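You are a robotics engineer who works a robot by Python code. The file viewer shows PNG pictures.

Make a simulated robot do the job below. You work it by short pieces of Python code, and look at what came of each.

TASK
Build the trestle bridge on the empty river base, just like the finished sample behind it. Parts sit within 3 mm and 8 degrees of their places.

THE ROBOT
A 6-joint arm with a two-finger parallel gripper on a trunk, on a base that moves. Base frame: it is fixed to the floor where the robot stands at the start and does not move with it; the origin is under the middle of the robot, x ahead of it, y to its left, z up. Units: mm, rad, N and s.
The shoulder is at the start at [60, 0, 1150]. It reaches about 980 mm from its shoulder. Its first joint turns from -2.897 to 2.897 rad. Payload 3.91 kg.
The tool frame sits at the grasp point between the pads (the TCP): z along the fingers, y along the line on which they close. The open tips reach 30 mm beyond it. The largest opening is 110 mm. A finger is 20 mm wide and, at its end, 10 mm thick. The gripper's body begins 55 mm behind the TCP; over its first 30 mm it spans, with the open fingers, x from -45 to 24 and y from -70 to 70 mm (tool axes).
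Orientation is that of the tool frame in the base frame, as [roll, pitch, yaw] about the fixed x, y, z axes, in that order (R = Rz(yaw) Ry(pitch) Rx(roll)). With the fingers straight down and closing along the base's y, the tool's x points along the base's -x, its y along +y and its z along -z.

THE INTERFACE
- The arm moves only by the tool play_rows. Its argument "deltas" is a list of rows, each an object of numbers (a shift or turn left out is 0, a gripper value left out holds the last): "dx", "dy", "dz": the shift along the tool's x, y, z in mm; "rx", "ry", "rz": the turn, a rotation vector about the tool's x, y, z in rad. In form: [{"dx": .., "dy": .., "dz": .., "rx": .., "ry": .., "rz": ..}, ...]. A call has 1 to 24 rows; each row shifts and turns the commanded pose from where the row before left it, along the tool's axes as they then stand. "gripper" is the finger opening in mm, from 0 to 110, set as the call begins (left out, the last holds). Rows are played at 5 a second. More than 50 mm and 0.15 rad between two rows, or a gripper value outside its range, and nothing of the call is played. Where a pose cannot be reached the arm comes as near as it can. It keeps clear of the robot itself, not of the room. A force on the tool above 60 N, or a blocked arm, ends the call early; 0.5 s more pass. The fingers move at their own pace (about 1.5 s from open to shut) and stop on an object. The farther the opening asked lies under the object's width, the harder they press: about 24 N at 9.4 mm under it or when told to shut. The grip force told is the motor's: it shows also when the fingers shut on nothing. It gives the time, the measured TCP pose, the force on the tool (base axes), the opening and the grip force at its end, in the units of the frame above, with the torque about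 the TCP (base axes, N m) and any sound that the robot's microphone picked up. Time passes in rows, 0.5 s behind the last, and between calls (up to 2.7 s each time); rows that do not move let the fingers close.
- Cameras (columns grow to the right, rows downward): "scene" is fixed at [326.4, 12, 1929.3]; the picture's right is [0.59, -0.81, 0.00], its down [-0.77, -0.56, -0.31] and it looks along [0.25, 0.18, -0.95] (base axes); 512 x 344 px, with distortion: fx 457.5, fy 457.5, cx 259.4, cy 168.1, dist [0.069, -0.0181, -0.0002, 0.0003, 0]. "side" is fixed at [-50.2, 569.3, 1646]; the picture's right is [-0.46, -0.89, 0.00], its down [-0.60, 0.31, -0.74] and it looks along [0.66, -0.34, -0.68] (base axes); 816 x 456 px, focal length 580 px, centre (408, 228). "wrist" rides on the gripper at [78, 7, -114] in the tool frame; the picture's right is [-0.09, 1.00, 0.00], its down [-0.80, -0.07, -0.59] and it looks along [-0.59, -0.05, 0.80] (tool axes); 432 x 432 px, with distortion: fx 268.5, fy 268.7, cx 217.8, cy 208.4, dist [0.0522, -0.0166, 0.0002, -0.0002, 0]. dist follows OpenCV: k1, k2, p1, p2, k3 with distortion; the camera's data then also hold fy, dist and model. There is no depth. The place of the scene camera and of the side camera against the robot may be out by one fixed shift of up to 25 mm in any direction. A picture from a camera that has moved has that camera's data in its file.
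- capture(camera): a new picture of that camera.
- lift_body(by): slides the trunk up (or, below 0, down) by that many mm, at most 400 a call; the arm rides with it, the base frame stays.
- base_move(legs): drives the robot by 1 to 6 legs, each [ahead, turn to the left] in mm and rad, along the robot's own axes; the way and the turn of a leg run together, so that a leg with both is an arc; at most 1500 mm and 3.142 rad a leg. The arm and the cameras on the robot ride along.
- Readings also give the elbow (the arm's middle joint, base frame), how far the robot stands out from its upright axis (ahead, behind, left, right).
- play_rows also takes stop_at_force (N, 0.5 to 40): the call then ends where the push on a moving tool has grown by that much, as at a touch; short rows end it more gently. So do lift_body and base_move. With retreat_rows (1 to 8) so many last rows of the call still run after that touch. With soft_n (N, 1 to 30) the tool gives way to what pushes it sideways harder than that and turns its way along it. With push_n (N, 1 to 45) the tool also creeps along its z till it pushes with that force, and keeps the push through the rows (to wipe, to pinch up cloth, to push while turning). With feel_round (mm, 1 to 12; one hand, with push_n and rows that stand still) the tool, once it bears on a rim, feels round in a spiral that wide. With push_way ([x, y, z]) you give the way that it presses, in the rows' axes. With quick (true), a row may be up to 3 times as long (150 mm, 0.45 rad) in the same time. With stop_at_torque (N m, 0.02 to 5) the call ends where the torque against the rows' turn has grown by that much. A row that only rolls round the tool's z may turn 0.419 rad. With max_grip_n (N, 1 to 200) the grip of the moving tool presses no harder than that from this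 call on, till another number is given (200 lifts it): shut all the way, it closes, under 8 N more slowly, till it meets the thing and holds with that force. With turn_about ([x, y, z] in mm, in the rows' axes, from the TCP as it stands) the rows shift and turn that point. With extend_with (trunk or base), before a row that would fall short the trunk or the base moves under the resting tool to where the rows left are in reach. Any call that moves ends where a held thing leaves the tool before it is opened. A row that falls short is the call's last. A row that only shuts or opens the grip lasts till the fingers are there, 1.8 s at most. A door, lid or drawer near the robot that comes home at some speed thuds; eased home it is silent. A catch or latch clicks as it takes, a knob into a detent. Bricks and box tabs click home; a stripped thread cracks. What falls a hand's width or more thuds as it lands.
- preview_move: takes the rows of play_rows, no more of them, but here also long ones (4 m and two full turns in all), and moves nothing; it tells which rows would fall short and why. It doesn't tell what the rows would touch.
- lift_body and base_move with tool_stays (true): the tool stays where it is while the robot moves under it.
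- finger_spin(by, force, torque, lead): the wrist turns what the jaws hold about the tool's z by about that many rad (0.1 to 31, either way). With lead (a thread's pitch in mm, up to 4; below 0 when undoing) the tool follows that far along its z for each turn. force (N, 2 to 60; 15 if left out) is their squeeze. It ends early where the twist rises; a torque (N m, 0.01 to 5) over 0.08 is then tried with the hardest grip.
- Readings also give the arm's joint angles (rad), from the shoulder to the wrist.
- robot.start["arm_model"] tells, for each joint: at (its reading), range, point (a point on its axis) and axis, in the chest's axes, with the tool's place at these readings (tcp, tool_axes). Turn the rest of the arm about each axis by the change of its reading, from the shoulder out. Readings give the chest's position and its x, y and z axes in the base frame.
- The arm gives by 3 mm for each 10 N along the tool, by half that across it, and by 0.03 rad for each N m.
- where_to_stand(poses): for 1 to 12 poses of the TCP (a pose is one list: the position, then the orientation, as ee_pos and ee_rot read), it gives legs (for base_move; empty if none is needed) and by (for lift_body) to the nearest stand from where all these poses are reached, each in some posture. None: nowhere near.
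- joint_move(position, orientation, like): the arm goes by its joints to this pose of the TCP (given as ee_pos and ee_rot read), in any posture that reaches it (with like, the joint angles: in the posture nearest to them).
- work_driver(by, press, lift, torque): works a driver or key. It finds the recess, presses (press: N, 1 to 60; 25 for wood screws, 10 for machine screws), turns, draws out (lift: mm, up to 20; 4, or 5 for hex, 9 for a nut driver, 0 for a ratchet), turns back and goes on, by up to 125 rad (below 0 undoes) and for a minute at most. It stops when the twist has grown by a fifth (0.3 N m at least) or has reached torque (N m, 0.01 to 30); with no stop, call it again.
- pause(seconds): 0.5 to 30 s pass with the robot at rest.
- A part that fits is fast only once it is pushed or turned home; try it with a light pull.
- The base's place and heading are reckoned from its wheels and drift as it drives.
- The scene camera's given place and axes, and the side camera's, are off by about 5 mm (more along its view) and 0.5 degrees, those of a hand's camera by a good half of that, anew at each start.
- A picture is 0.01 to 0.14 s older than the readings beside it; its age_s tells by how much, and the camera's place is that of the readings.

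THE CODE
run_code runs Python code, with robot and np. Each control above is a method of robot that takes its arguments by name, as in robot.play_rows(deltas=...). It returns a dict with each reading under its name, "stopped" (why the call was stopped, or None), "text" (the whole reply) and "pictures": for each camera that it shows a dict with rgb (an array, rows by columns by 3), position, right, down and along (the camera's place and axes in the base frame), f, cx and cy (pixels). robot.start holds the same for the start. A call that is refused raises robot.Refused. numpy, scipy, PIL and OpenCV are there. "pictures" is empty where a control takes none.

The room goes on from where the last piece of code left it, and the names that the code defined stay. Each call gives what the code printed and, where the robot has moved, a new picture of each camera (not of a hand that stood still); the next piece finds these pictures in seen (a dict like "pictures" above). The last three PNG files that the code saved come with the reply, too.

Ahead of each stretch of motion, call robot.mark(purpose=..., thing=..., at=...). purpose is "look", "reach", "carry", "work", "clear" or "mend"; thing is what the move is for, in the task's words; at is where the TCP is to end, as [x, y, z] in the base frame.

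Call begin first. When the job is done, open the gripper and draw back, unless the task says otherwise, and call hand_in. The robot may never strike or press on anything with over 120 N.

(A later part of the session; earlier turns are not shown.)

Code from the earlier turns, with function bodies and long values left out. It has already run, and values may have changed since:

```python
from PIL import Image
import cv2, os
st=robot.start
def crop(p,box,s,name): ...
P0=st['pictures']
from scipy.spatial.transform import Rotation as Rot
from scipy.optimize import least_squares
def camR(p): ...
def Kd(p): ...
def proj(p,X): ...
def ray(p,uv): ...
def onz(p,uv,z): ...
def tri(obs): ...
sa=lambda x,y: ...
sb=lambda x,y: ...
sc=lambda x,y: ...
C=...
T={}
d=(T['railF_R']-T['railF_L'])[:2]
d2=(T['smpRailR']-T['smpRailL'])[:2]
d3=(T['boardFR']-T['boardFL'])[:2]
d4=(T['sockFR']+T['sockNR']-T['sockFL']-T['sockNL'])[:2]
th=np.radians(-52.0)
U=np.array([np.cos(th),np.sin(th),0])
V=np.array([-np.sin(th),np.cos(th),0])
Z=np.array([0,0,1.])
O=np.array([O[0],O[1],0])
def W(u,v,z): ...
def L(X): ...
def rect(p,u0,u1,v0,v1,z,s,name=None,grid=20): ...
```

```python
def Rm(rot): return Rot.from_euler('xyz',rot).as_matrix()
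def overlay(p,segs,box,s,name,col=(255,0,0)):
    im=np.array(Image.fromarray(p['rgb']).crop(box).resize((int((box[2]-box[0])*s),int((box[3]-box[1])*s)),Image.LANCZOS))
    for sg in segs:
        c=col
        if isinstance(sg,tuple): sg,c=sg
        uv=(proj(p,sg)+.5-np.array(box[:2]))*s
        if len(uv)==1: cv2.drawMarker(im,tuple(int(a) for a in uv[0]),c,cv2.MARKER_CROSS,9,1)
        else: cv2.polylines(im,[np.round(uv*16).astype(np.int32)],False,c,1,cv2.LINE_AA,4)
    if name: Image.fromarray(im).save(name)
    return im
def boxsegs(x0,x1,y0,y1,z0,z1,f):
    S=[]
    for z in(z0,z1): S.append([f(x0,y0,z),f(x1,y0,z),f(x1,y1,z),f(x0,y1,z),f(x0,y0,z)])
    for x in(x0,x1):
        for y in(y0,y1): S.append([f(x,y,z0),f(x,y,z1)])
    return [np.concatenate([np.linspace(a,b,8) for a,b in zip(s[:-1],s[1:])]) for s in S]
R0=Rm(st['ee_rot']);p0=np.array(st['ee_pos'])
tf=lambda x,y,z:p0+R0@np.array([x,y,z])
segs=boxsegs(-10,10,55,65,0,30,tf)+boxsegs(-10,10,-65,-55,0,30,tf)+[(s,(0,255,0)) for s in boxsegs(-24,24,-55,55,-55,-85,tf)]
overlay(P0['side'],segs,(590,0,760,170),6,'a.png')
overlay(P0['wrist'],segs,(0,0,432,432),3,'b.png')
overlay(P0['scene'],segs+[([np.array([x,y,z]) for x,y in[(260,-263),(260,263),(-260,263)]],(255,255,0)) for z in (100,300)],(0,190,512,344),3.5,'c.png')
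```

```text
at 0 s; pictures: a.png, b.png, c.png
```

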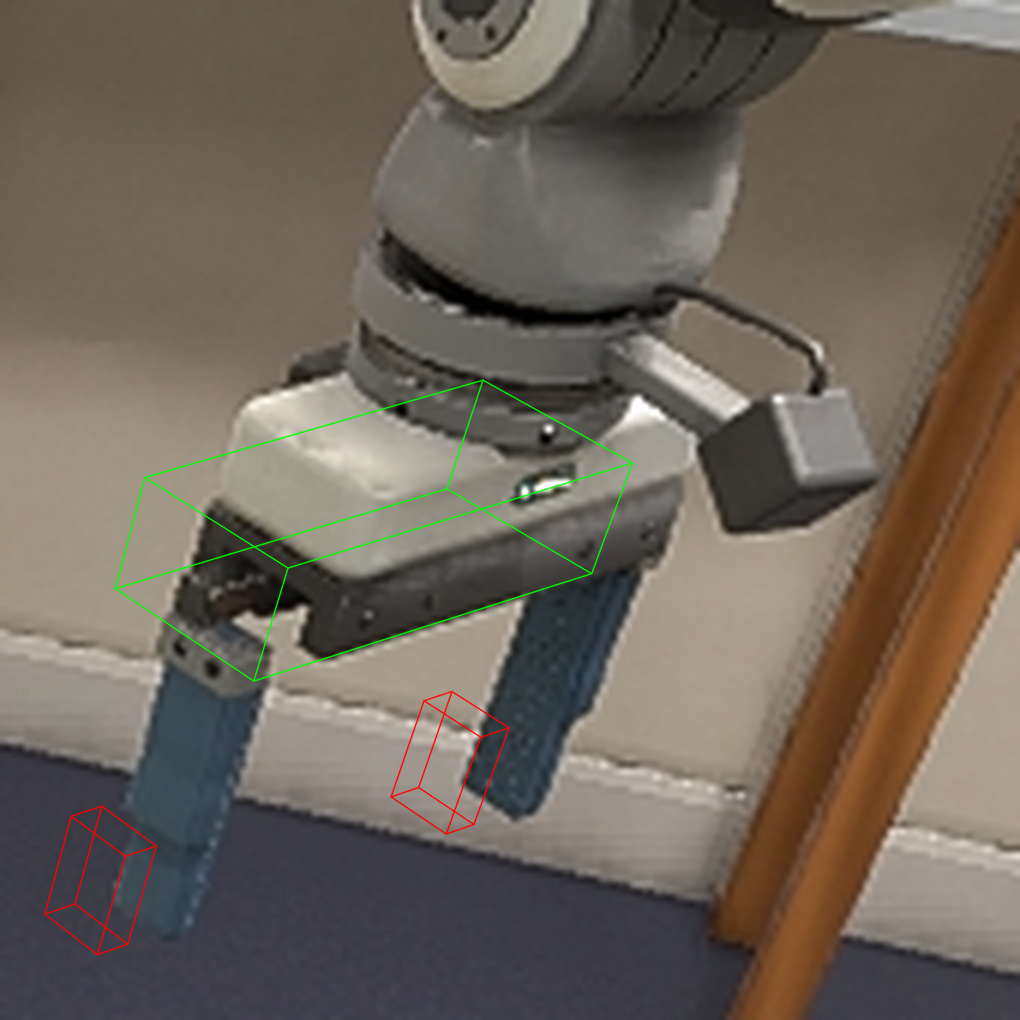

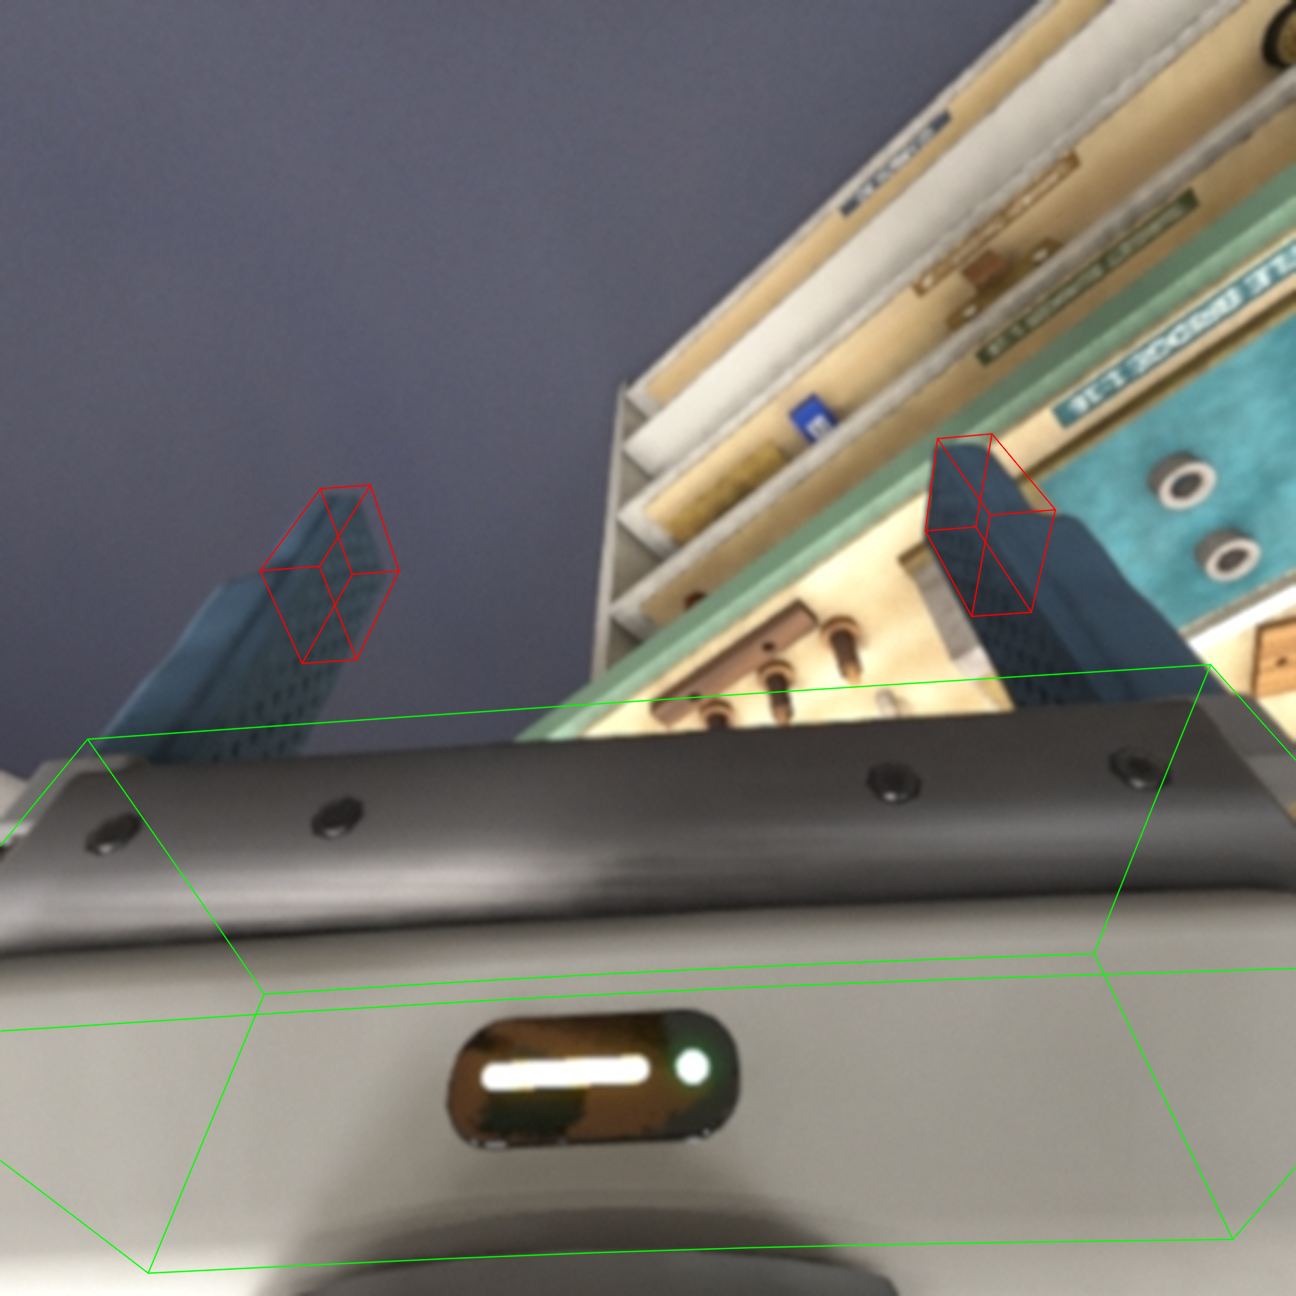

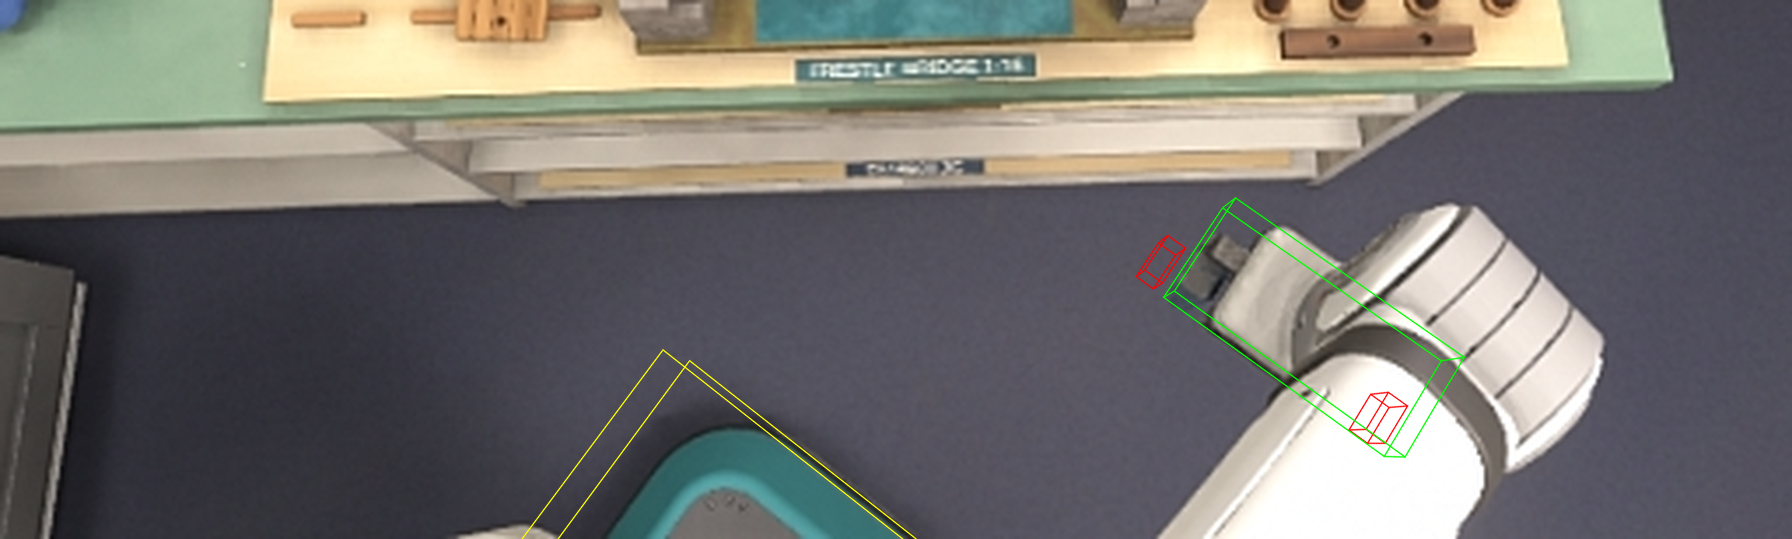

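```python
print('shelf foot',L(onz(P0['scene'],[(512/3.5,190+207/3.5),(1315/3.5,190+186/3.5)],0)))
print('base corner',L(onz(P0['scene'],[(735/3.5,190+428/3.5)],150)), L([0,0,0]))
def Rtool(psi):
    a=np.radians(psi); x=np.cos(a)*U+np.sin(a)*V; z=-Z; return np.c_[x,np.cross(z,x),z]
def eul(R): return Rot.from_matrix(R).as_euler('xyz')
poses=[list(W(u-18,v,z))+list(eul(Rtool(ps))) for u,v,z,ps in[(400,-55,910,270),(382,74,915,270),(131,256,895,180),(290,166,890,270),(-242,228,890,180),(-310,133,895,180),(0,-47,1060,180),(-124,-47,1040,270),(0,-31,920,270),(-250,245,1050,180)]]
print(robot.where_to_stand(poses=poses))
for q in poses: print(np.hypot(q[0]-240,q[1]))
```

```text
shelf foot [[-475.12  -43.28    0.  ]
 [ 483.68  -52.39    0.  ]]
base corner [[-194.7 -305.8  150. ]] [-204.91 -597.63    0.  ]
{'stopped': None, 'text': 'legs: [[225.0, 0.0]]\nby: 0.0', 'legs': [[225.0, 0.0]], 'by': 0.0, 'pictures': {}}
563.7555829989191
640.4533083755949
685.9443286514651
662.1160650533527
668.0474388750288
605.46483693529
363.6198156174839
371.32981954027383
379.53071057283734
686.6783532174777
at 0 s; pictures: scene, wrist, side
```

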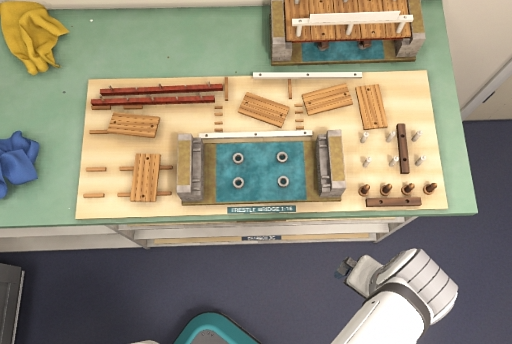

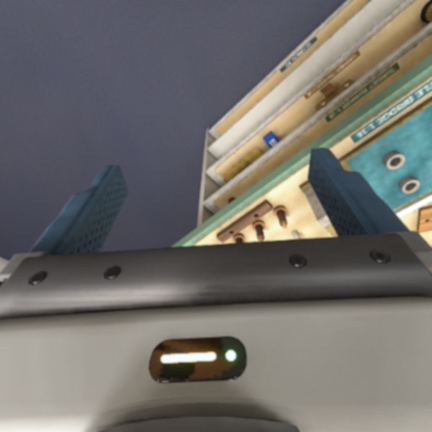

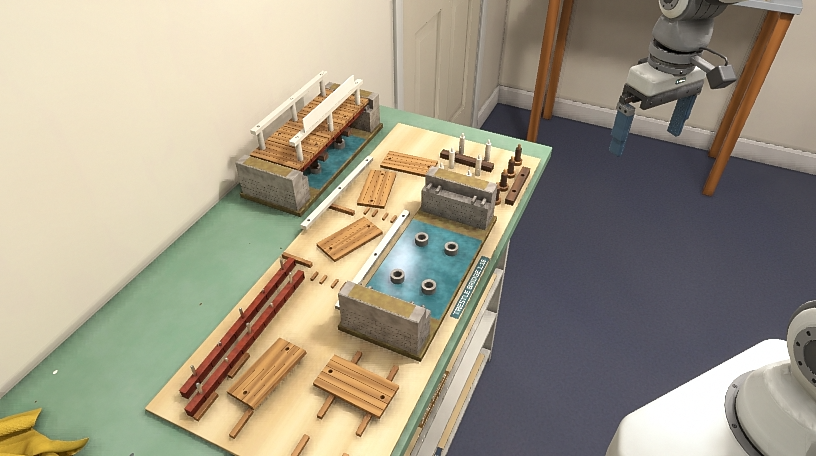

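```python
PICS=[]
def keep(tag,p=None,r=None):
    p=p or seen['wrist']; q=dict(p); q['tag']=tag
    r=r or LAST; q['ee_pos']=np.array(r['ee_pos'],float); q['ee_R']=Rm(r['ee_rot']); q['opening']=r['opening']
    PICS.append(q); return q
keep('start',P0['wrist'],st)
robot.mark(purpose='reach',thing='pile',at=[float(a) for a in W(228,-55,912)])
LAST=robot.base_move(legs=[[210,0]])
print(LAST['text'])
```

```text
clock: 2.2
ee_pos: [678.2, -95.4, 1155.4]
ee_rot: [-3.141, 0.0, -3.138]
wrist_force: [0.1, 0.4, -0.1]
wrist_torque: [-0.02, 0.02, 0.01]
opening: 109.9
grasp_force: 0.1
joint angles: [0.232, 0.14, 0.0, 2.039, 0.0, 0.963, -0.232]
elbow: [360.1, -22.8, 1537.8]
trunk travel left (down, up): [-575.0, 35.0]
robot x, y, heading: [208.7, 0.8, 0.001]
stands out: [520.0, 260.0, 263.0, 263.0]
chest position: [210.3, 1.3, 1149.7]
chest axes: [[1.0, 0.0029, -0.0005], [-0.0029, 1.0, 0.0], [0.0005, 0.0, 1.0]]
at 2 s; pictures: scene, wrist, side
```

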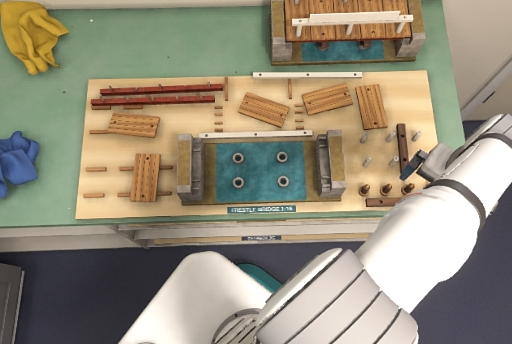

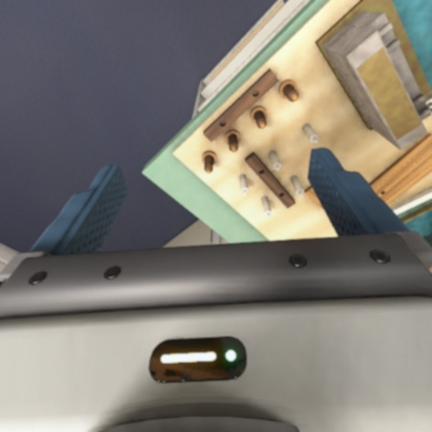

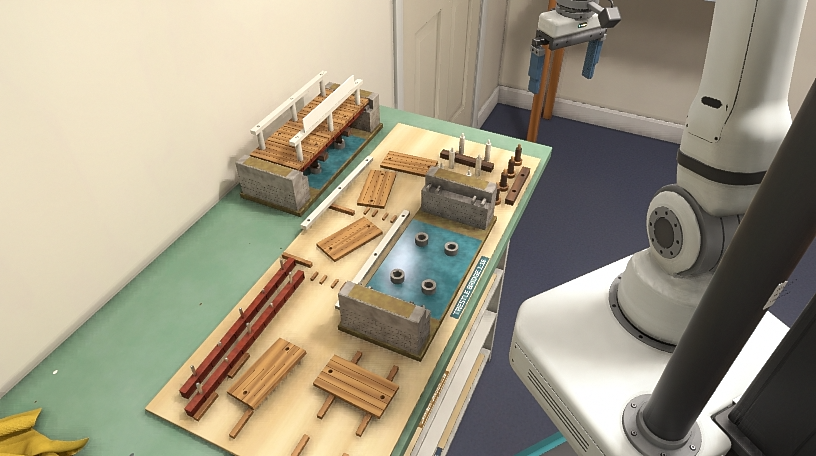

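```python
keep('drive')
crop(seen['wrist'],(130,0,432,245),6,'a.png')
crop(P0['wrist'],(190,110,432,250),7,'b.png')
print('trunk corner',L(tri([(seen['scene'],(208,253)),(seen['side'],(523,305))])[0]))
for q in PICS:
    print(q['ee_R'].T@(q['position']-q['ee_pos']), (camR(q)@q['ee_R']).round(4).tolist())
```

```text
trunk corner [-113.54 -206.32  987.12]
[  77.17    7.21 -115.15] [[-0.0878, 0.9961, 0.0], [-0.8015, -0.0706, -0.5938], [-0.5915, -0.0522, 0.8046]]
[  76.97    9.51 -113.91] [[-0.0873, 0.9962, 0.0001], [-0.8011, -0.0702, -0.5944], [-0.5921, -0.052, 0.8042]]
at 2 s; pictures: a.png, b.png
```

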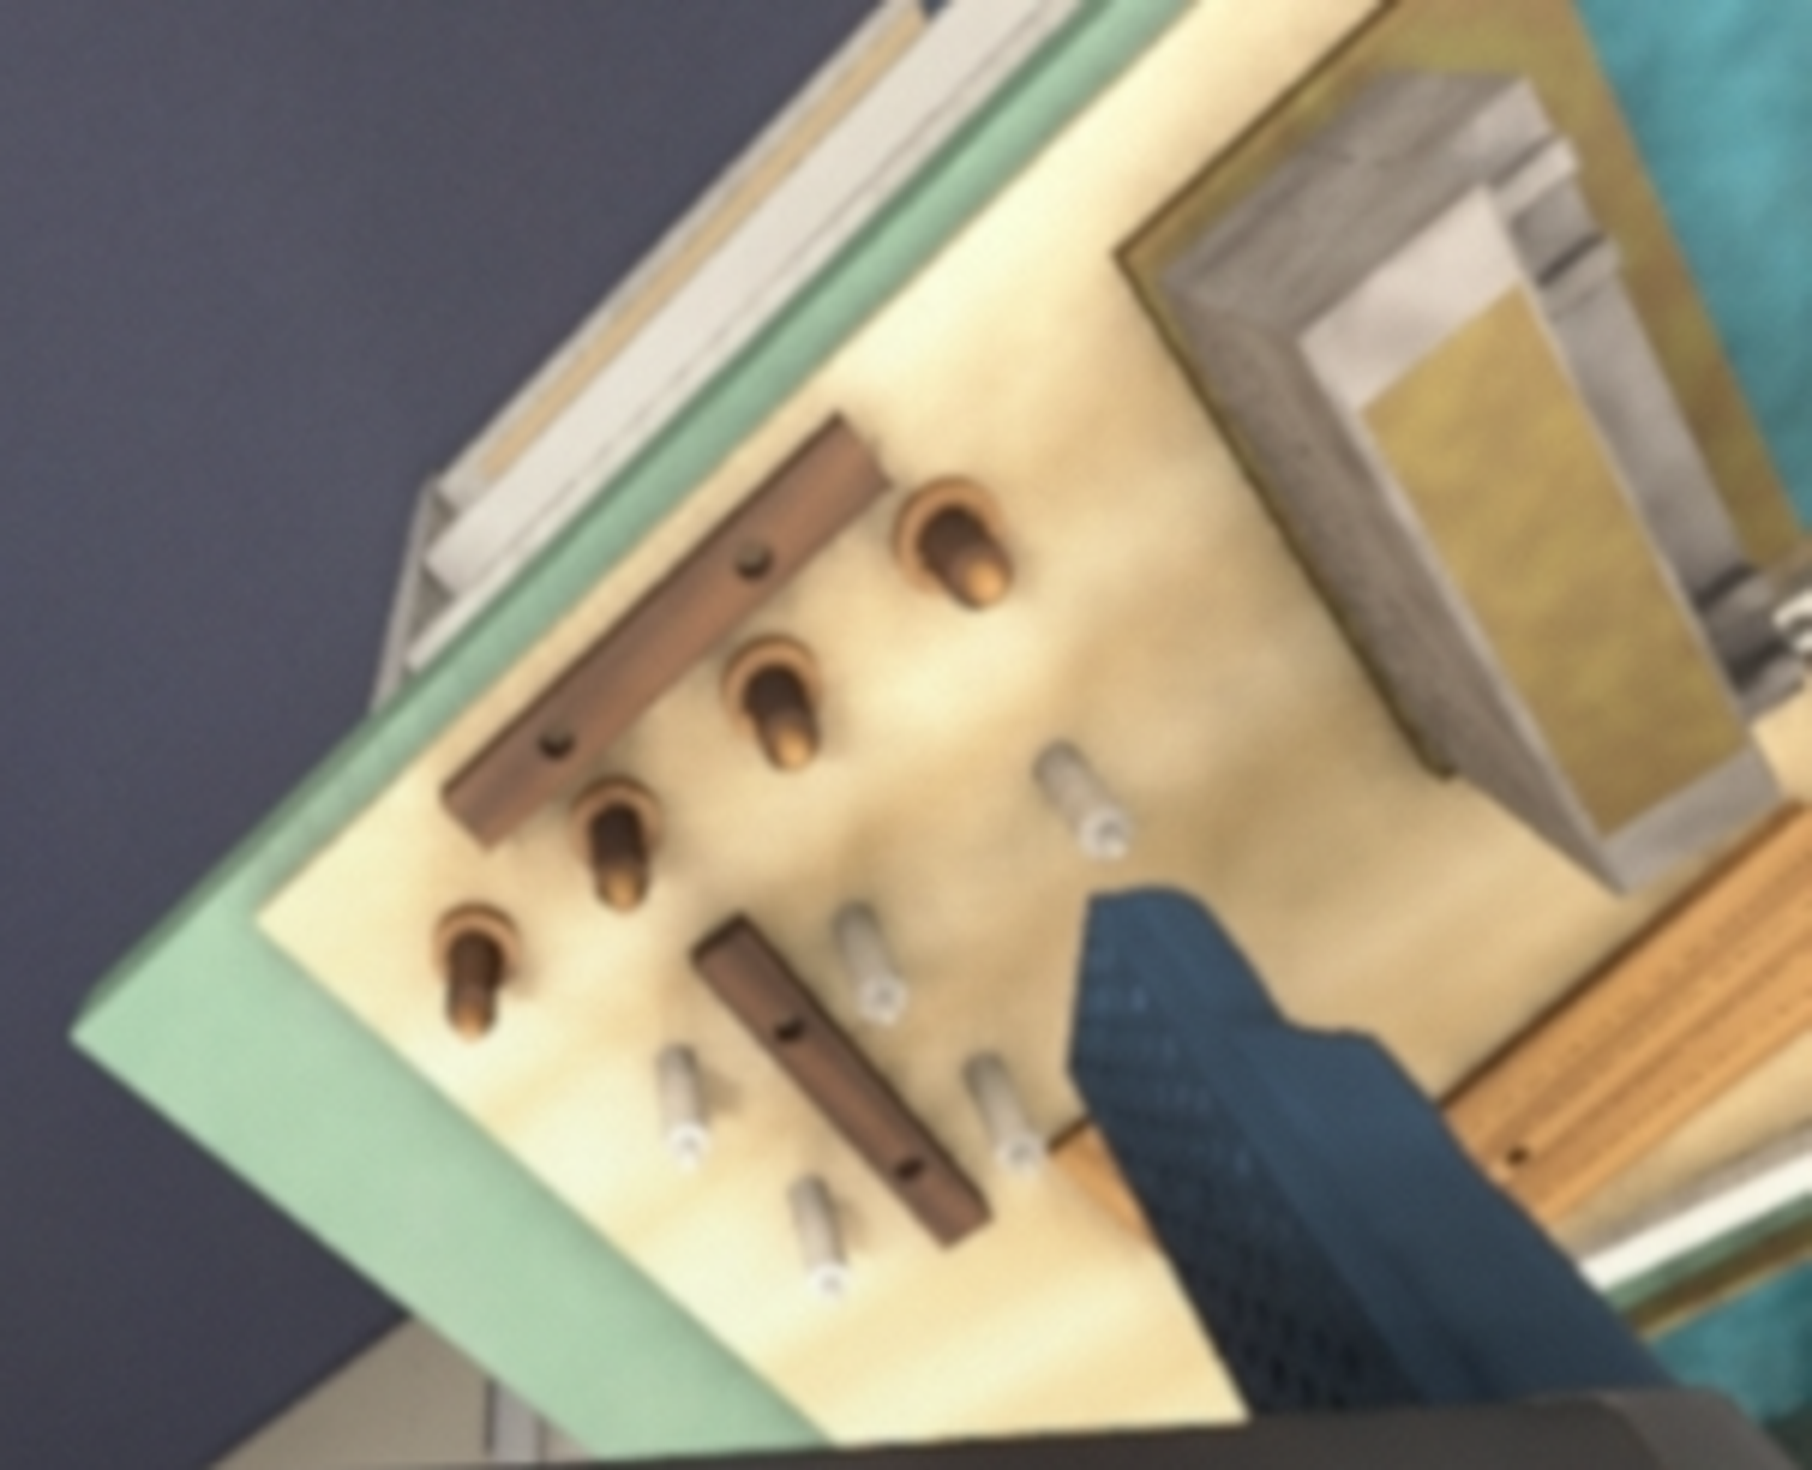

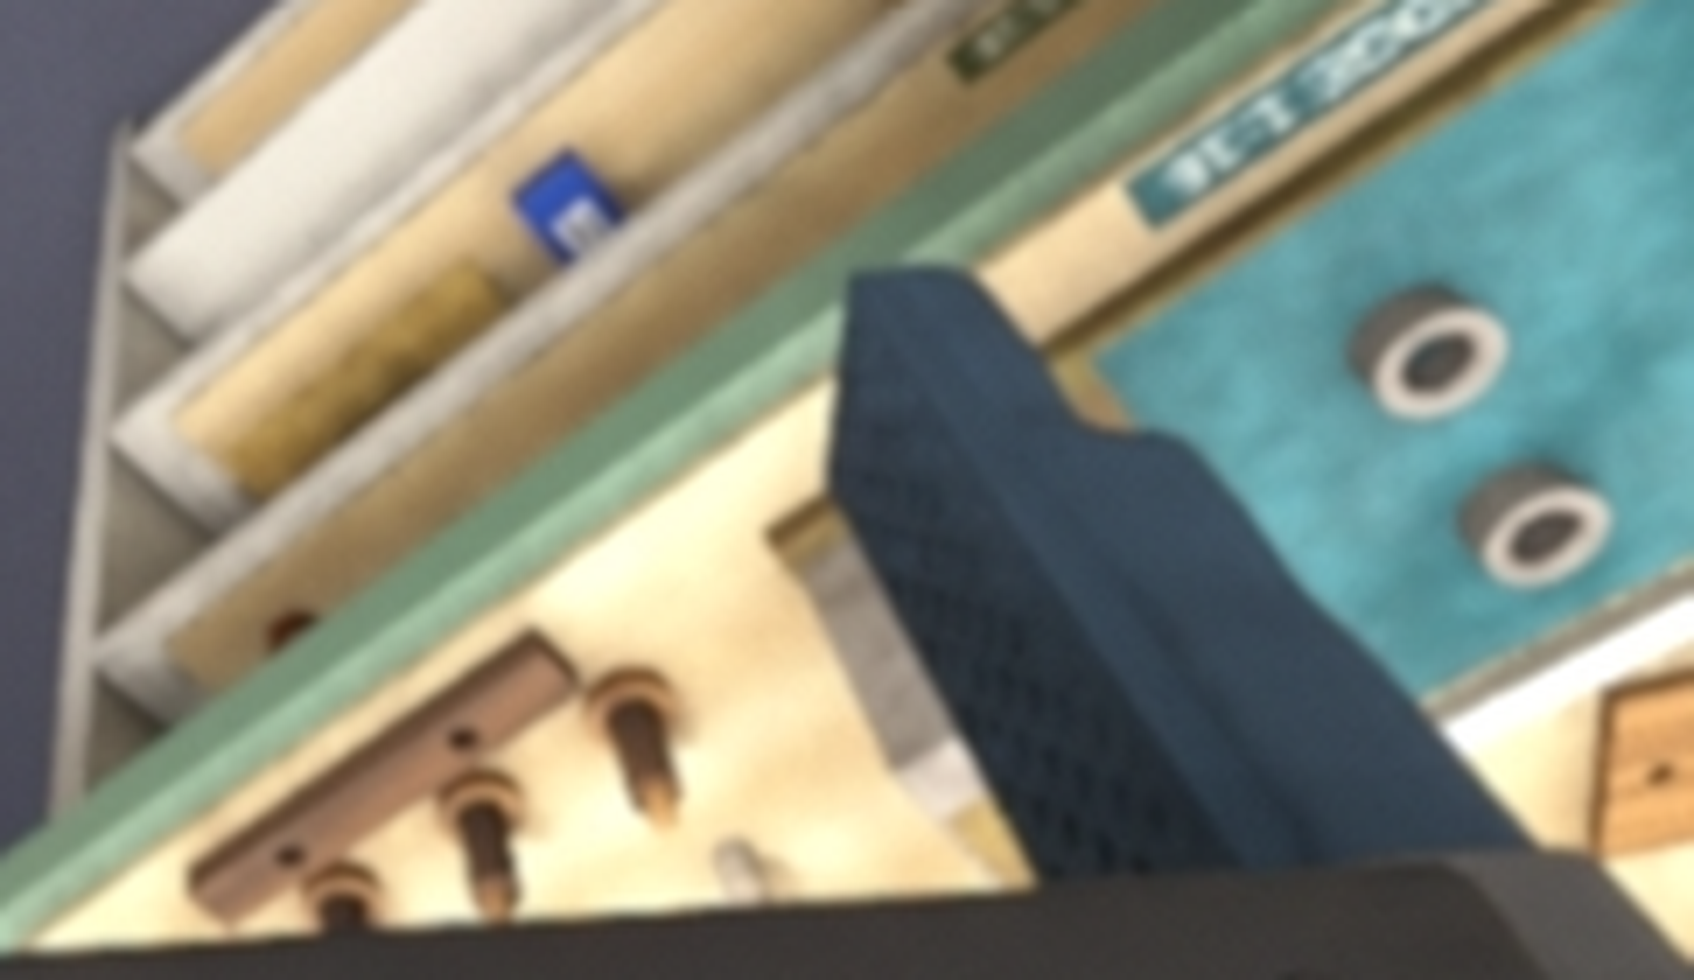

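```python
for q in PICS: print(q['position'],q['ee_pos'])
r=robot.capture(camera='wrist'); print(r.keys()); print(r['pictures']['wrist']['position'],r.get('ee_pos'))
wa=lambda x,y:(130+x/6-.5,y/6-.5)
wb=lambda x,y:(190+x/7-.5,110+y/7-.5)
OBS=[]  # (cam, name, uv, sigma)
for k,(a,b) in C.items(): OBS+= [('scene',k,a,.4),('side',k,b,.4)]
OBS+=[('scene','cap2a',sa(1379,638),.4),('scene','cap2b',sa(1370,544),.4),('scene','abR_NR',sa(1142,753),.6),('side','abR_NR',sb(1387,678),.6),('scene','abR_FR',sa(1125,519),.6),('side','abR_FR',sb(1062,582),.6),('scene','pile1top',sa(1231,744),.6)]
for k,xy in dict(cap1a=(753,560),cap1b=(555,742),cap2a=(790,1029),cap2b=(908,1169),boardNR=(254,918),tableNR=(68,1036),abR_NL=(1482,186),abR_NR=(1297,347),abR_FR=(1625,897),pl4a=(1517,1156),pile1top=(987,594),pile2top=(793,757),pile3top=(624,899),pile4top=(471,1028)).items(): OBS.append((1,k,wa(*xy),1.0 if 'top' in k else .5))
for k,xy in dict(cap1a=(461,738),cap1b=(290,857),sockNR=(1440,361),sockFR=(1545,536),pl3b=(1661,773),pile1top=(662,820)).items(): OBS.append((0,k,wb(*xy),1.0 if 'top' in k else .5))
def moved(p,d):
    q=dict(p);M=camR(p);Mn=Rot.from_rotvec(d[3:6]).as_matrix()@M
    q['right'],q['down'],q['along']=Mn;q['position']=p['position']+M.T@d[:3];return q
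def BA(OBS,extra=None,verbose=True,ps=(.6,.0012)):
    names=sorted({o[1] for o in OBS});wi=sorted({o[0] for o in OBS if not isinstance(o[0],str)})
    X0=[]
    for n in names:
        if n not in T:
            ob=[((P0[o[0]] if isinstance(o[0],str) else PICS[o[0]]),o[2]) for o in OBS if o[1]==n]
            T[n]=tri(ob)[0] if len(ob)>1 else onz(ob[0][0],ob[0][1],880)[0]
        X0.append(T[n])
    ni={n:i for i,n in enumerate(names)};nc=3+len(wi)
    grp={}
    for o in OBS: grp.setdefault(o[0],[]).append(o)
    def cams(x):
        c=x[:6*nc].reshape(-1,6)*[1,1,1,.01,.01,.01]
        D={'scene':moved(P0['scene'],c[0]),'side':moved(P0['side'],c[1])}
        for j,i in enumerate(wi): D[i]=moved(moved(PICS[i],c[3+j]),c[2])
        return c,D
    def f(x):
        c,D=cams(x);X=x[6*nc:].reshape(-1,3);R=[]
        for k,os_ in grp.items():
            e=(proj(D[k],X[[ni[o[1]] for o in os_]])-np.array([o[2] for o in os_]))/np.array([o[3] for o in os_])[:,None];R.append(e.ravel())
        R+=[c[0,:3]/25,c[0,3:]/.01,c[1,:3]/25,c[1,3:]/.01,((D['scene']['position']-P0['scene']['position'])-(D['side']['position']-P0['side']['position']))/8,c[2,:3]/2.,c[2,3:]/.004]
        for j,i in enumerate(wi): R+=[c[3+j,:3]/(3 if i==0 else ps[0]),c[3+j,3:]/(.004 if i==0 else ps[1])]
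        if extra: R.append(np.array(extra(lambda n:X[ni[n]],c,D),float))
        return np.concatenate(R)
    s=least_squares(f,np.r_[np.zeros(6*nc),np.ravel(X0)],loss='soft_l1',f_scale=2)
    c,D=cams(s.x);X=s.x[6*nc:].reshape(-1,3)
    for n in names:T[n]=X[ni[n]]
    if verbose:
        print('cost',s.cost,len(s.fun));print((c*[1,1,1,1000,1000,1000]))
        for o in OBS:
            e=proj(D[o[0]],T[o[1]])[0]-o[2]
            if np.linalg.norm(e)>2.5*o[3]:print('res',o[0],o[1],e)
    return c,D
def ex1(g,c,D):
    R=[]
    for grp_,s in((['boardFL','boardFR','boardNR'],1.5),(['sockFL','sockFR','sockNL','sockNR'],.3),(['cap1a','cap1b','cap2a','cap2b'],.3),(['pile1top','pile2top','pile3top','pile4top'],.5),(['postFR','postNR','postFM','postNM'],.5),(['abL_NL','abL_FL','abR_NL','abR_NR','abR_FR'],.5),(['pl3a','pl3b','pl4a','pl4b','pl5a','pl5b'],.5),(['pl1a','pl1b'],.3),(['railN_M','railN_R'],.3)):
        z=np.array([g(n)[2] for n in grp_]);R+=list((z-z.mean())/s)
    return R
c,D=BA(OBS,ex1)
O=np.mean([T[k] for k in('sockFL','sockFR','sockNL','sockNR')],0)*[1,1,0];print(O)
for a,b in(('boardFL','boardFR'),('smpRailL','smpRailR'),('abL_NL','abR_NR'),('abL_FL','abR_FR')):d=T[b]-T[a];print(np.degrees(np.arctan2(d[1],d[0])))
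for k in T: print(k,L(T[k]))
```

```text
[ 389.6  -88.3 1269.7] [ 467.   -95.4 1154.7]
[ 601.2  -86.1 1269.3] [ 678.2  -95.4 1155.4]
dict_keys(['stopped', 'text', 'taken', 'pictures'])
[ 601.2  -86.1 1269.3] None
cost 360.20054050619814 289
[[-17.81  -9.15  14.88   1.68   1.18  -1.28]
 [-22.02   9.4   -4.88  -0.89  -0.76  -4.36]
 [ -0.28   0.06  -0.07  -2.88  -2.39   1.24]
 [  2.38  -1.64   2.21  -1.71   2.04  -4.35]
 [ -0.11   0.07  -0.09  -0.09  -0.39   0.46]]
res scene pl4a [ 7.76 -2.74]
res side pl4a [ 0.78 -5.51]
res side abR_NR [ 0.15 -1.55]
res 1 pl4a [ 36.8  -28.22]
[595.26 228.76   0.  ]
-52.36734533389992
-52.48438718517781
-52.50468102404984
-52.50470607435349
sockFL [-52.5   30.82 886.87]
sockFR [ 52.79  29.92 886.9 ]
sockNL [-52.39 -30.02 886.94]
sockNR [ 52.1  -30.71 886.88]
boardFL [-432.72  268.56  857.3 ]
boardFR [440.21 262.96 856.41]
boardNR [ 435.33 -101.98  857.91]
tableNR [ 506.93 -112.25  848.36]
railF_L [  8.61 253.77 883.46]
railF_M [129.95 253.42 876.03]
railF_R [252.49 252.84 868.62]
railN_M [ -8.33  97.92 867.73]
railN_R [113.66  97.11 867.74]
pl1a [-270.43   42.1   874.65]
pl1b [-276.98  -51.32  874.63]
pl2a [-354.78  140.99  872.31]
pl2b [-262.61  125.86  875.1 ]
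pl3a [-27.6  185.11 865.72]
pl3b [ 56.61 147.56 865.93]
pl4a [150.18 186.47 864.35]
pl4b [222.62 199.22 865.5 ]
pl5a [282.4  210.27 865.62]
pl5b [291.31 116.78 865.68]
cap1a [277.47 -85.38 873.17]
cap1b [338.59 -85.63 873.2 ]
pile4top [394.65 -56.87 908.8 ]
pile3top [344.   -56.25 908.73]
pile2top [293.62 -56.08 908.8 ]
postFR [377.96  70.88 913.11]
postNR [378.17   8.82 913.08]
postFM [315.01  72.21 913.03]
postNM [314.62   8.86 913.04]
strF1 [-362.43  226.3   898.97]
strF3 [-240.92  227.37  899.29]
strF5 [-120.09  227.21  903.85]
smpRailL [104.85 324.58 999.46]
smpRailR [ 348.59  322.52 1000.07]
smpH2 [165.69 324.29 945.78]
smpH4 [287.62 323.32 945.57]
abL_NL [-185.13  -67.32  953.52]
abL_FL [-184.     69.42  953.78]
abR_NL [152.92 -71.32 954.07]
abR_FR [182.49  66.19 954.15]
abR_NR [184.03 -70.57 953.37]
cap2a [345.09  17.   873.21]
cap2b [347.77  77.52 873.21]
pile1top [242.92 -55.8  908.78]
at 2 s; pictures: none, as the robot has not moved
```

```python
OBS=[o for o in OBS if not(o[0]==1 and o[1]=='pl4a')]
c,D=BA(OBS,ex1)
th=np.radians(-52.5)
U=np.array([np.cos(th),np.sin(th),0]);V=np.array([-np.sin(th),np.cos(th),0])
O=np.mean([T[k] for k in('sockFL','sockFR','sockNL','sockNR')],0)*[1,1,0];print(O)
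for k in('pile1top','pile2top','pl4a','pl4b','sockFL','sockNR'):print(k,L(T[k]))
from scipy.spatial.transform import Slerp
CMD={'p':np.array([678.2,-94.8,1155.1]),'R':Rm([np.pi,0,-3.139])}
LOG=[]
def poly(pts,rad):
    pts=[np.array(p,float) for p in pts];out=[pts[0]]
    for i in range(1,len(pts)-1):
        a,b,c_=pts[i-1],pts[i],pts[i+1];r=rad[i-1] if hasattr(rad,'__len__') else rad
        la,lc=np.linalg.norm(a-b),np.linalg.norm(c_-b)
        ra=min(r,la*(1 if i==1 else .5));rc=min(r,lc*(1 if i==len(pts)-2 else .5))
        A=b+(a-b)/la*ra;Cc=b+(c_-b)/lc*rc
        for t in np.linspace(0,1,15):out.append((1-t)**2*A+2*t*(1-t)*b+t*t*Cc)
    out.append(pts[-1]);out=np.array(out)
    s=np.r_[0,np.cumsum(np.linalg.norm(np.diff(out,axis=0),axis=1))];return out,s
def plan(via,R=None,rad=40,vmax=44,turn=(0,1),nmin=1,rotvec=None):
    R=CMD['R'] if R is None else R
    pts,s=poly([CMD['p']]+list(via),rad);Ls=s[-1]
    rv=Rot.from_matrix(R@CMD['R'].T).as_rotvec() if rotvec is None else rotvec
    for n in range(nmin,60):
        w=np.minimum(1,np.minimum(np.arange(1,n+1),np.arange(n,0,-1))/3.5);f=np.cumsum(w)/w.sum()
        P=np.c_[[np.interp(f*Ls,s,pts[:,k]) for k in range(3)]].T
        g=np.clip((f-turn[0])/(turn[1]-turn[0]),0,1)
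        if np.diff(np.r_[0,f]).max()*Ls<=vmax and np.diff(np.r_[0,g]).max()*np.linalg.norm(rv)<=.145 and f[0]*Ls<=max(14,vmax/3.4):break
    Rs=[Rot.from_rotvec(rv*a).as_matrix()@CMD['R'] for a in g]
    return list(zip(P,Rs))
def torows(poses):
    p,R=CMD['p'],CMD['R'];rows=[]
    for P_,R_ in poses:
        d=R.T@(P_-p);w=Rot.from_matrix(R.T@R_).as_rotvec()
        rows.append(dict(zip(('dx','dy','dz','rx','ry','rz'),[round(float(a),5) for a in np.r_[d,w]])));p,R=P_,R_
    return rows
CAMP=np.array([77.5,7.5,-114.5]);CAMR=np.mean([camR(q)@q['ee_R'] for q in PICS],0)
def report(r):
    e=np.array(r['ee_pos'])-CMD['p'];w=Rot.from_matrix(Rm(r['ee_rot'])@CMD['R'].T).as_rotvec()
    print('t',r['clock'],'uvz',L(r['ee_pos']),'err',np.array([e@U,e@V,e[2]]),'mrad',np.array([w@U,w@V,w[2]])*1000,'F',np.array([U,V,Z])@r['wrist_force'],'M',np.array([U,V,Z])@r['wrist_torque'],'open',r['opening'],r['grasp_force'],'stop',r['stopped'],[(k,r[k]) for k in r if 'sound' in k or 'heard' in k or 'micro' in k])
def play(poses,gripper=None,**kw):
    global LAST
    for i in range(0,len(poses),24):
        ch=poses[i:i+24];a=dict(deltas=torows(ch),**kw)
        if gripper is not None:a['gripper']=float(gripper)
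        LAST=robot.play_rows(**a);CMD['p'],CMD['R']=np.array(ch[-1][0]),ch[-1][1]
        LOG.append((CMD['p'].copy(),CMD['R'].copy(),{k:v for k,v in LAST.items() if k!='pictures'}));report(LAST)
        if LAST['stopped']:
            print(LAST['text']);CMD['p']=np.array(LAST['ee_pos'],float);return False
    return True
def go(via,R=None,gripper=None,rad=40,vmax=44,turn=(0,1),nmin=1,rotvec=None,**kw):
    return play(plan(via,R,rad,vmax,turn,nmin,rotvec),gripper,**kw)
def snap(tag):
    q=keep(tag,robot.capture(camera='wrist')['pictures']['wrist']);q['cmd_p']=CMD['p'].copy();q['cmd_R']=CMD['R'].copy()
    print('pic',len(PICS)-1,tag,'cam in cmd tool',CMD['R'].T@(q['position']-CMD['p']),Rot.from_matrix((camR(q)@CMD['R']).T@CAMR).as_rotvec()*1000);return q
def mark(purpose,thing,at):robot.mark(purpose=purpose,thing=thing,at=[round(float(a),1) for a in at])
p1=L(T['pile1top'])
mark('reach','pile',W(p1[0],p1[1],912))
go([W(p1[0],p1[1],1010),W(p1[0],p1[1],955)],Rtool(270),gripper=36,rad=55,turn=(0,.85))
q=snap('pile1 pre');crop(q,(60,20,380,260),5,'a.png')
print(LAST['text'])
```

```text
cost 21.039131271966063 287
[[ -6.65 -15.98  16.29   9.47   8.23   3.69]
 [-16.88   4.61   3.59  -1.87  -0.69   0.45]
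 [ -0.21  -0.02  -0.14   2.02   1.07  -0.23]
 [  1.19  -0.34  -0.67  -0.3   -1.    -1.06]
 [ -0.07   0.01   0.01   0.2    0.19   0.07]]
res side abR_NR [-0.05 -1.58]
[594.06 223.69   0.  ]
pile1top [241.93 -51.57 916.33]
pile2top [291.86 -51.4  916.36]
pl4a [125.62 176.86 875.85]
pl4b [216.02 198.26 875.68]
sockFL [-52.37  29.72 894.76]
sockNR [ 51.92 -29.68 894.8 ]
t 4.3 uvz [238.63 -50.71 954.3 ] err [-3.3   0.86 -0.7 ] mrad [ 1.   -1.59 -2.91] F [ 1.2  -0.41  0.4 ] M [ 0.02 -0.02 -0.04] open 36.5 0.0 stop None []
pic 2 pile1 pre cam in cmd tool [  78.41   11.69 -112.6 ] [ 2.51 -2.89  2.49]
clock: 4.3
ee_pos: [699.1, 3.5, 954.3]
ee_rot: [-3.14, 0.001, -2.49]
wrist_force: [0.4, -1.2, 0.4]
wrist_torque: [0.0, -0.03, -0.04]
opening: 36.5
grasp_force: 0.0
joint angles: [-0.002, 0.527, 0.0, 2.168, 0.0, 0.445, -0.649]
elbow: [503.0, 3.9, 1477.6]
joints allow a turn about the tool's z of: [3.665, -2.269]
trunk travel left (down, up): [-575.0, 35.0]
robot x, y, heading: [208.6, 0.8, 0.001]
stands out: [541.0, 260.0, 263.0, 263.0]
chest position: [209.5, 1.4, 1150.2]
chest axes: [[1.0, 0.003, 0.0], [-0.003, 1.0, 0.0], [0.0, 0.0, 1.0]]
at 4 s; pictures: scene, wrist, side, a.png
```

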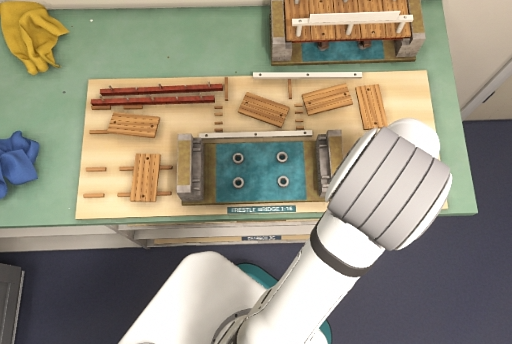

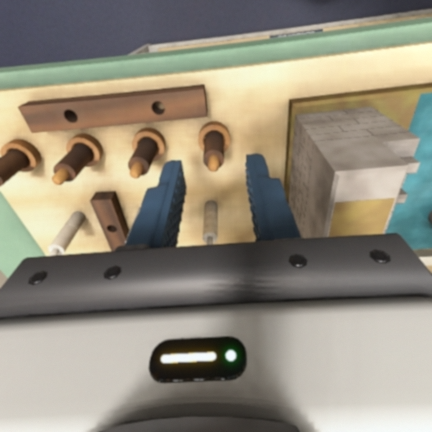

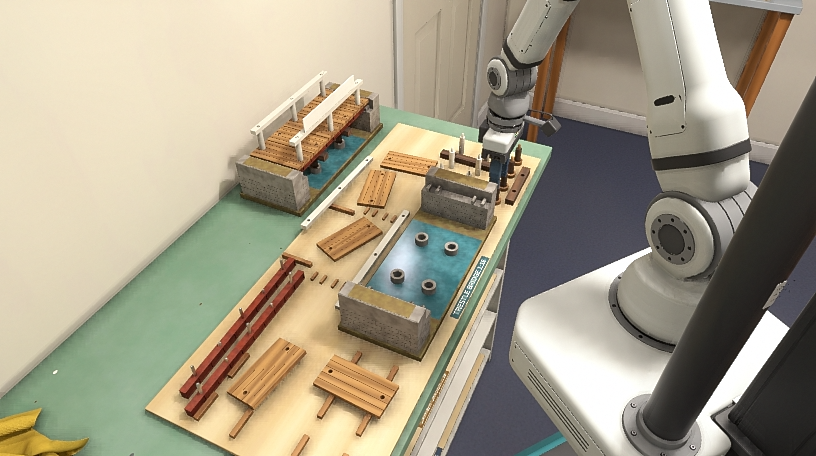

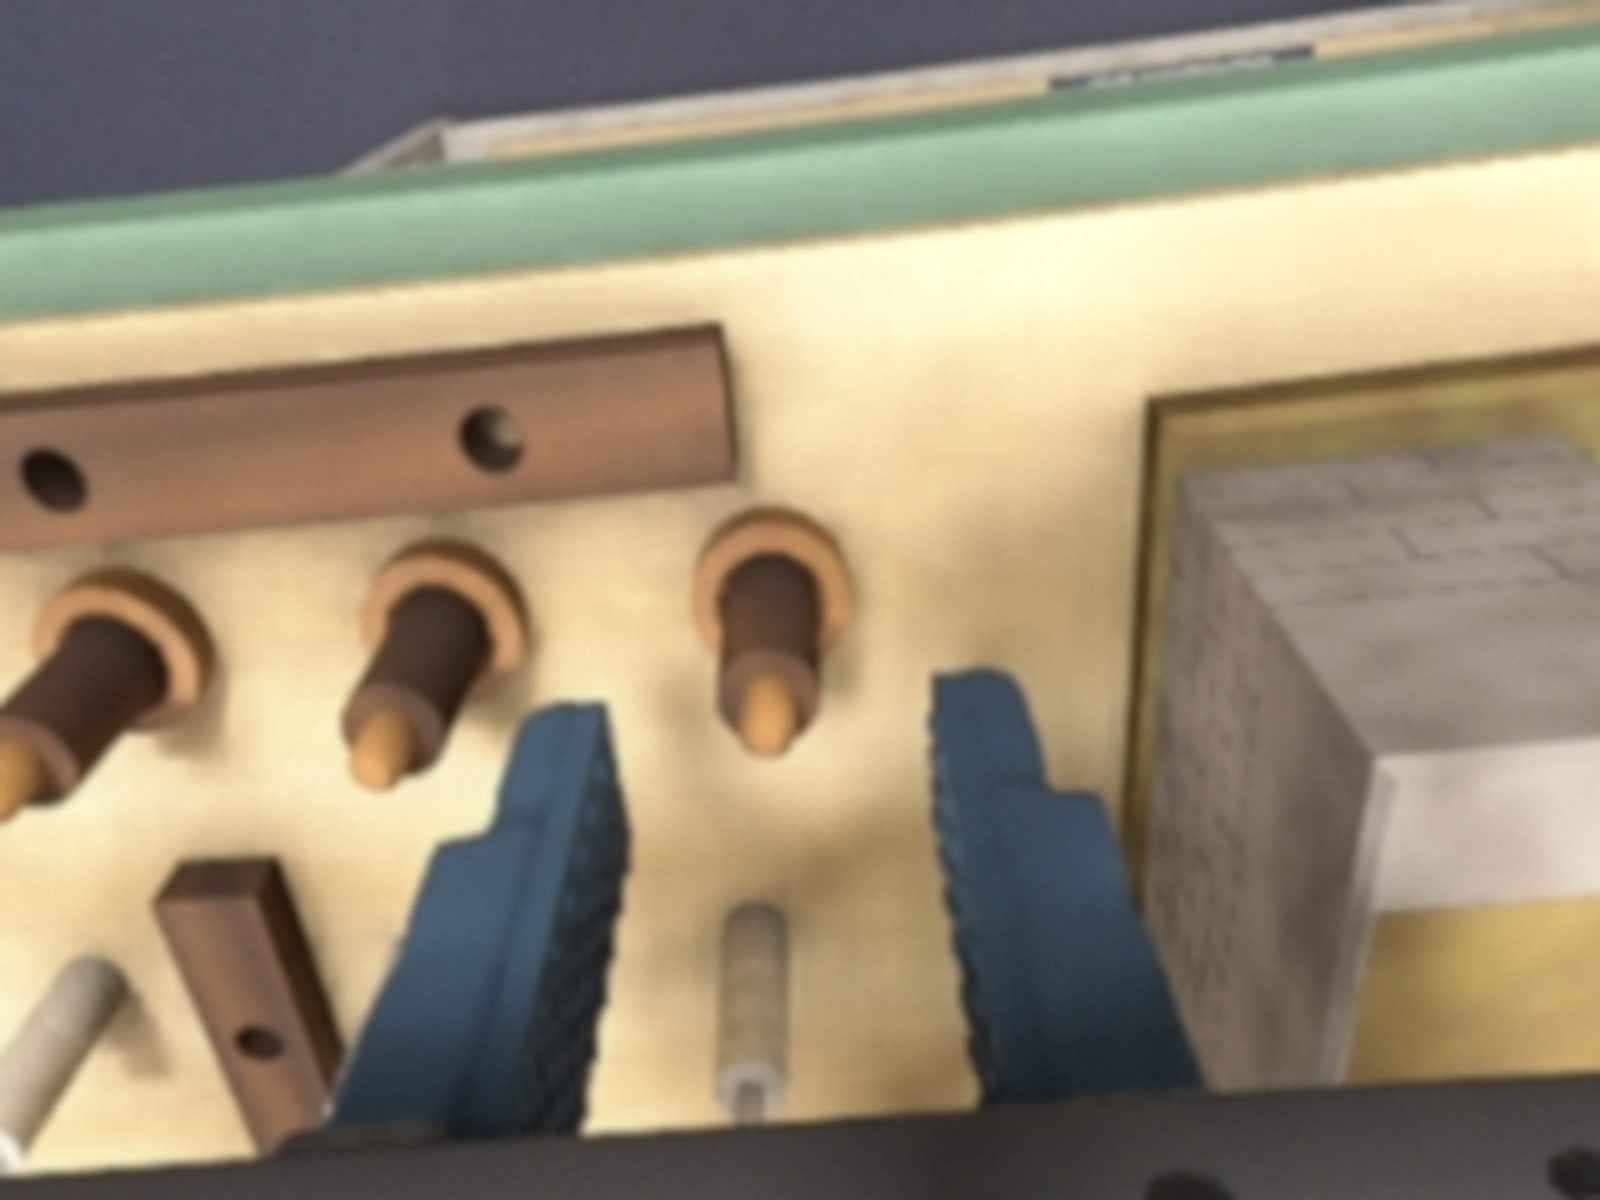

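```python
from scipy.ndimage import map_coordinates, gaussian_filter
def edgepts(p,P3,search=2.5,pol=0,chan=None,minmag=4):
    uv=proj(p,P3);t=np.gradient(uv,axis=0);t/=np.linalg.norm(t,axis=1)[:,None]+1e-9;n=np.c_[t[:,1],-t[:,0]]
    if '_f' not in p: p['_f']=[gaussian_filter(p['rgb'][...,k].astype(float),.5) for k in range(3)]
    ss=np.arange(-search-.5,search+.51,.25);xy=uv[:,None,:]+ss[None,:,None]*n[:,None,:]
    I=np.stack([map_coordinates(f,[xy[...,1],xy[...,0]],order=3,mode='nearest') for f in p['_f']],-1)
    g=I[:,4:]-I[:,:-4];s2=ss[2:-2]
    if chan is not None: m=g@np.array(chan,float); m=m*pol if pol else abs(m)
    elif pol: m=g.mean(-1)*pol
    else: m=np.linalg.norm(g,axis=-1)/1.73
    i=m.argmax(1);ok=(i>0)&(i<len(s2)-1);i=np.clip(i,1,len(s2)-2);a=np.arange(len(i))
    y0,y1,y2=m[a,i-1],m[a,i],m[a,i+1];off=s2[i]+.25*.5*(y0-y2)/(y0-2*y1+y2-1e-9)
    h,w=p['rgb'].shape[:2];ok&=(y1>minmag)&(uv[:,0]>2)&(uv[:,0]<w-3)&(uv[:,1]>2)&(uv[:,1]<h-3)
    return uv+off[:,None]*n,n,ok,y1
def fit(model,x0,searches=(3,2,1.5),prior=None,verbose=True):
    # model(x) -> list of (pic, pts3d[, dict])
    x=np.array(x0,float)
    for s in searches:
        E=[edgepts(m[0],m[1],s,**(m[2] if len(m)>2 else {})) for m in model(x)]
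        def f(x):
            R=[((proj(m[0],m[1])-e[0])*e[1]).sum(1)[e[2]] for m,e in zip(model(x),E)]
            if prior is not None:R.append(np.array(prior(x),float))
            return np.concatenate(R)
        sol=least_squares(f,x,loss='soft_l1',f_scale=.25);x=sol.x
    if verbose:print('fit',x,'n',len(sol.fun),'of',sum(len(e[2]) for e in E),'rms',round(float(np.sqrt(np.mean(sol.fun**2))),2))
    return x
def circ(c,r,a0=0,a1=360,n=36,ax=None):
    a=np.radians(np.linspace(a0,a1,n));A,B=(U,V) if ax is None else ax
    return np.array(c)+r*(np.cos(a)[:,None]*A+np.sin(a)[:,None]*B)
def line(a,b,n=12):return np.linspace(a,b,n)
def holeuv(p,uv,z,r,**kw):
    X=onz(p,uv,z)[0];x=fit(lambda x:[(p,circ([x[0],x[1],z],x[2]),kw)],[X[0],X[1],r],verbose=False);return proj(p,[x[0],x[1],z])[0],x[2]
wc=lambda x,y:(60+x/5-.5,20+y/5-.5)
q=PICS[2]
for k,xy in dict(cap1a=(492,439),cap1b=(54,480),cap2a=(259,1044)).items():
    uv,r=holeuv(q,wc(*xy),880,4.3);print(k,uv,wc(*xy),r);OBS.append((2,k,tuple(uv),.25))
OBS+=[(2,'abR_NR',wc(1374,756),.5),(2,'cap1cL',wc(735,481),.6),(1,'cap1cL',wa(893,483),.6),(2,'baseNR',wc(1162,414),.6),(1,'baseNR',wa(1130,259),.6),(2,'pile1top',wc(768,738),1.5),(2,'pile2top',wc(376,771),1.5)]
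c,D=BA(OBS,ex1)
for k in('pile1top','pile2top','cap1a','cap1b','cap2a','abR_NR','baseNR','boardNR','sockFL','sockNR','pl4a'):print(k,L(T[k]))
print(q['ee_R'].T@(q['position']-q['ee_pos']))
im=crop(q,(140,100,300,250),8,'a.png')
```

```text
cap1a [158.03 107.49] (157.9, 107.3) 4.301026797472149
cap1b [ 70.36 115.83] (70.3, 115.5) 4.175907629438803
cap2a [111.47 228.27] (111.3, 228.3) 4.025821092453459
cost 23.192269076037014 313
[[ -7.39 -14.95  17.2    8.27   8.19   3.91]
 [-16.59   5.35   4.06  -2.59  -0.09   0.01]
 [ -0.05  -0.38  -0.42   1.82  -0.41  -1.13]
 [  1.49  -0.08  -0.23   0.19  -0.92  -0.16]
 [ -0.01   0.03  -0.05   0.37  -0.04   0.36]
 [ -0.05  -0.07   0.02  -0.22   0.09  -0.45]]
pile1top [240.81 -51.34 917.07]
pile2top [290.71 -51.17 917.1 ]
cap1a [275.37 -80.05 881.55]
cap1b [335.55 -79.43 881.61]
cap2a [341.24  21.24 881.61]
abR_NR [183.54 -66.54 959.55]
baseNR [181.01 -68.31 859.18]
boardNR [429.99 -95.31 868.36]
sockFL [-53.02  29.78 895.43]
sockNR [ 51.16 -29.51 895.46]
pl4a [124.7  176.75 876.76]
[  79.18    7.98 -113.39]
at 4 s; pictures: a.png
```

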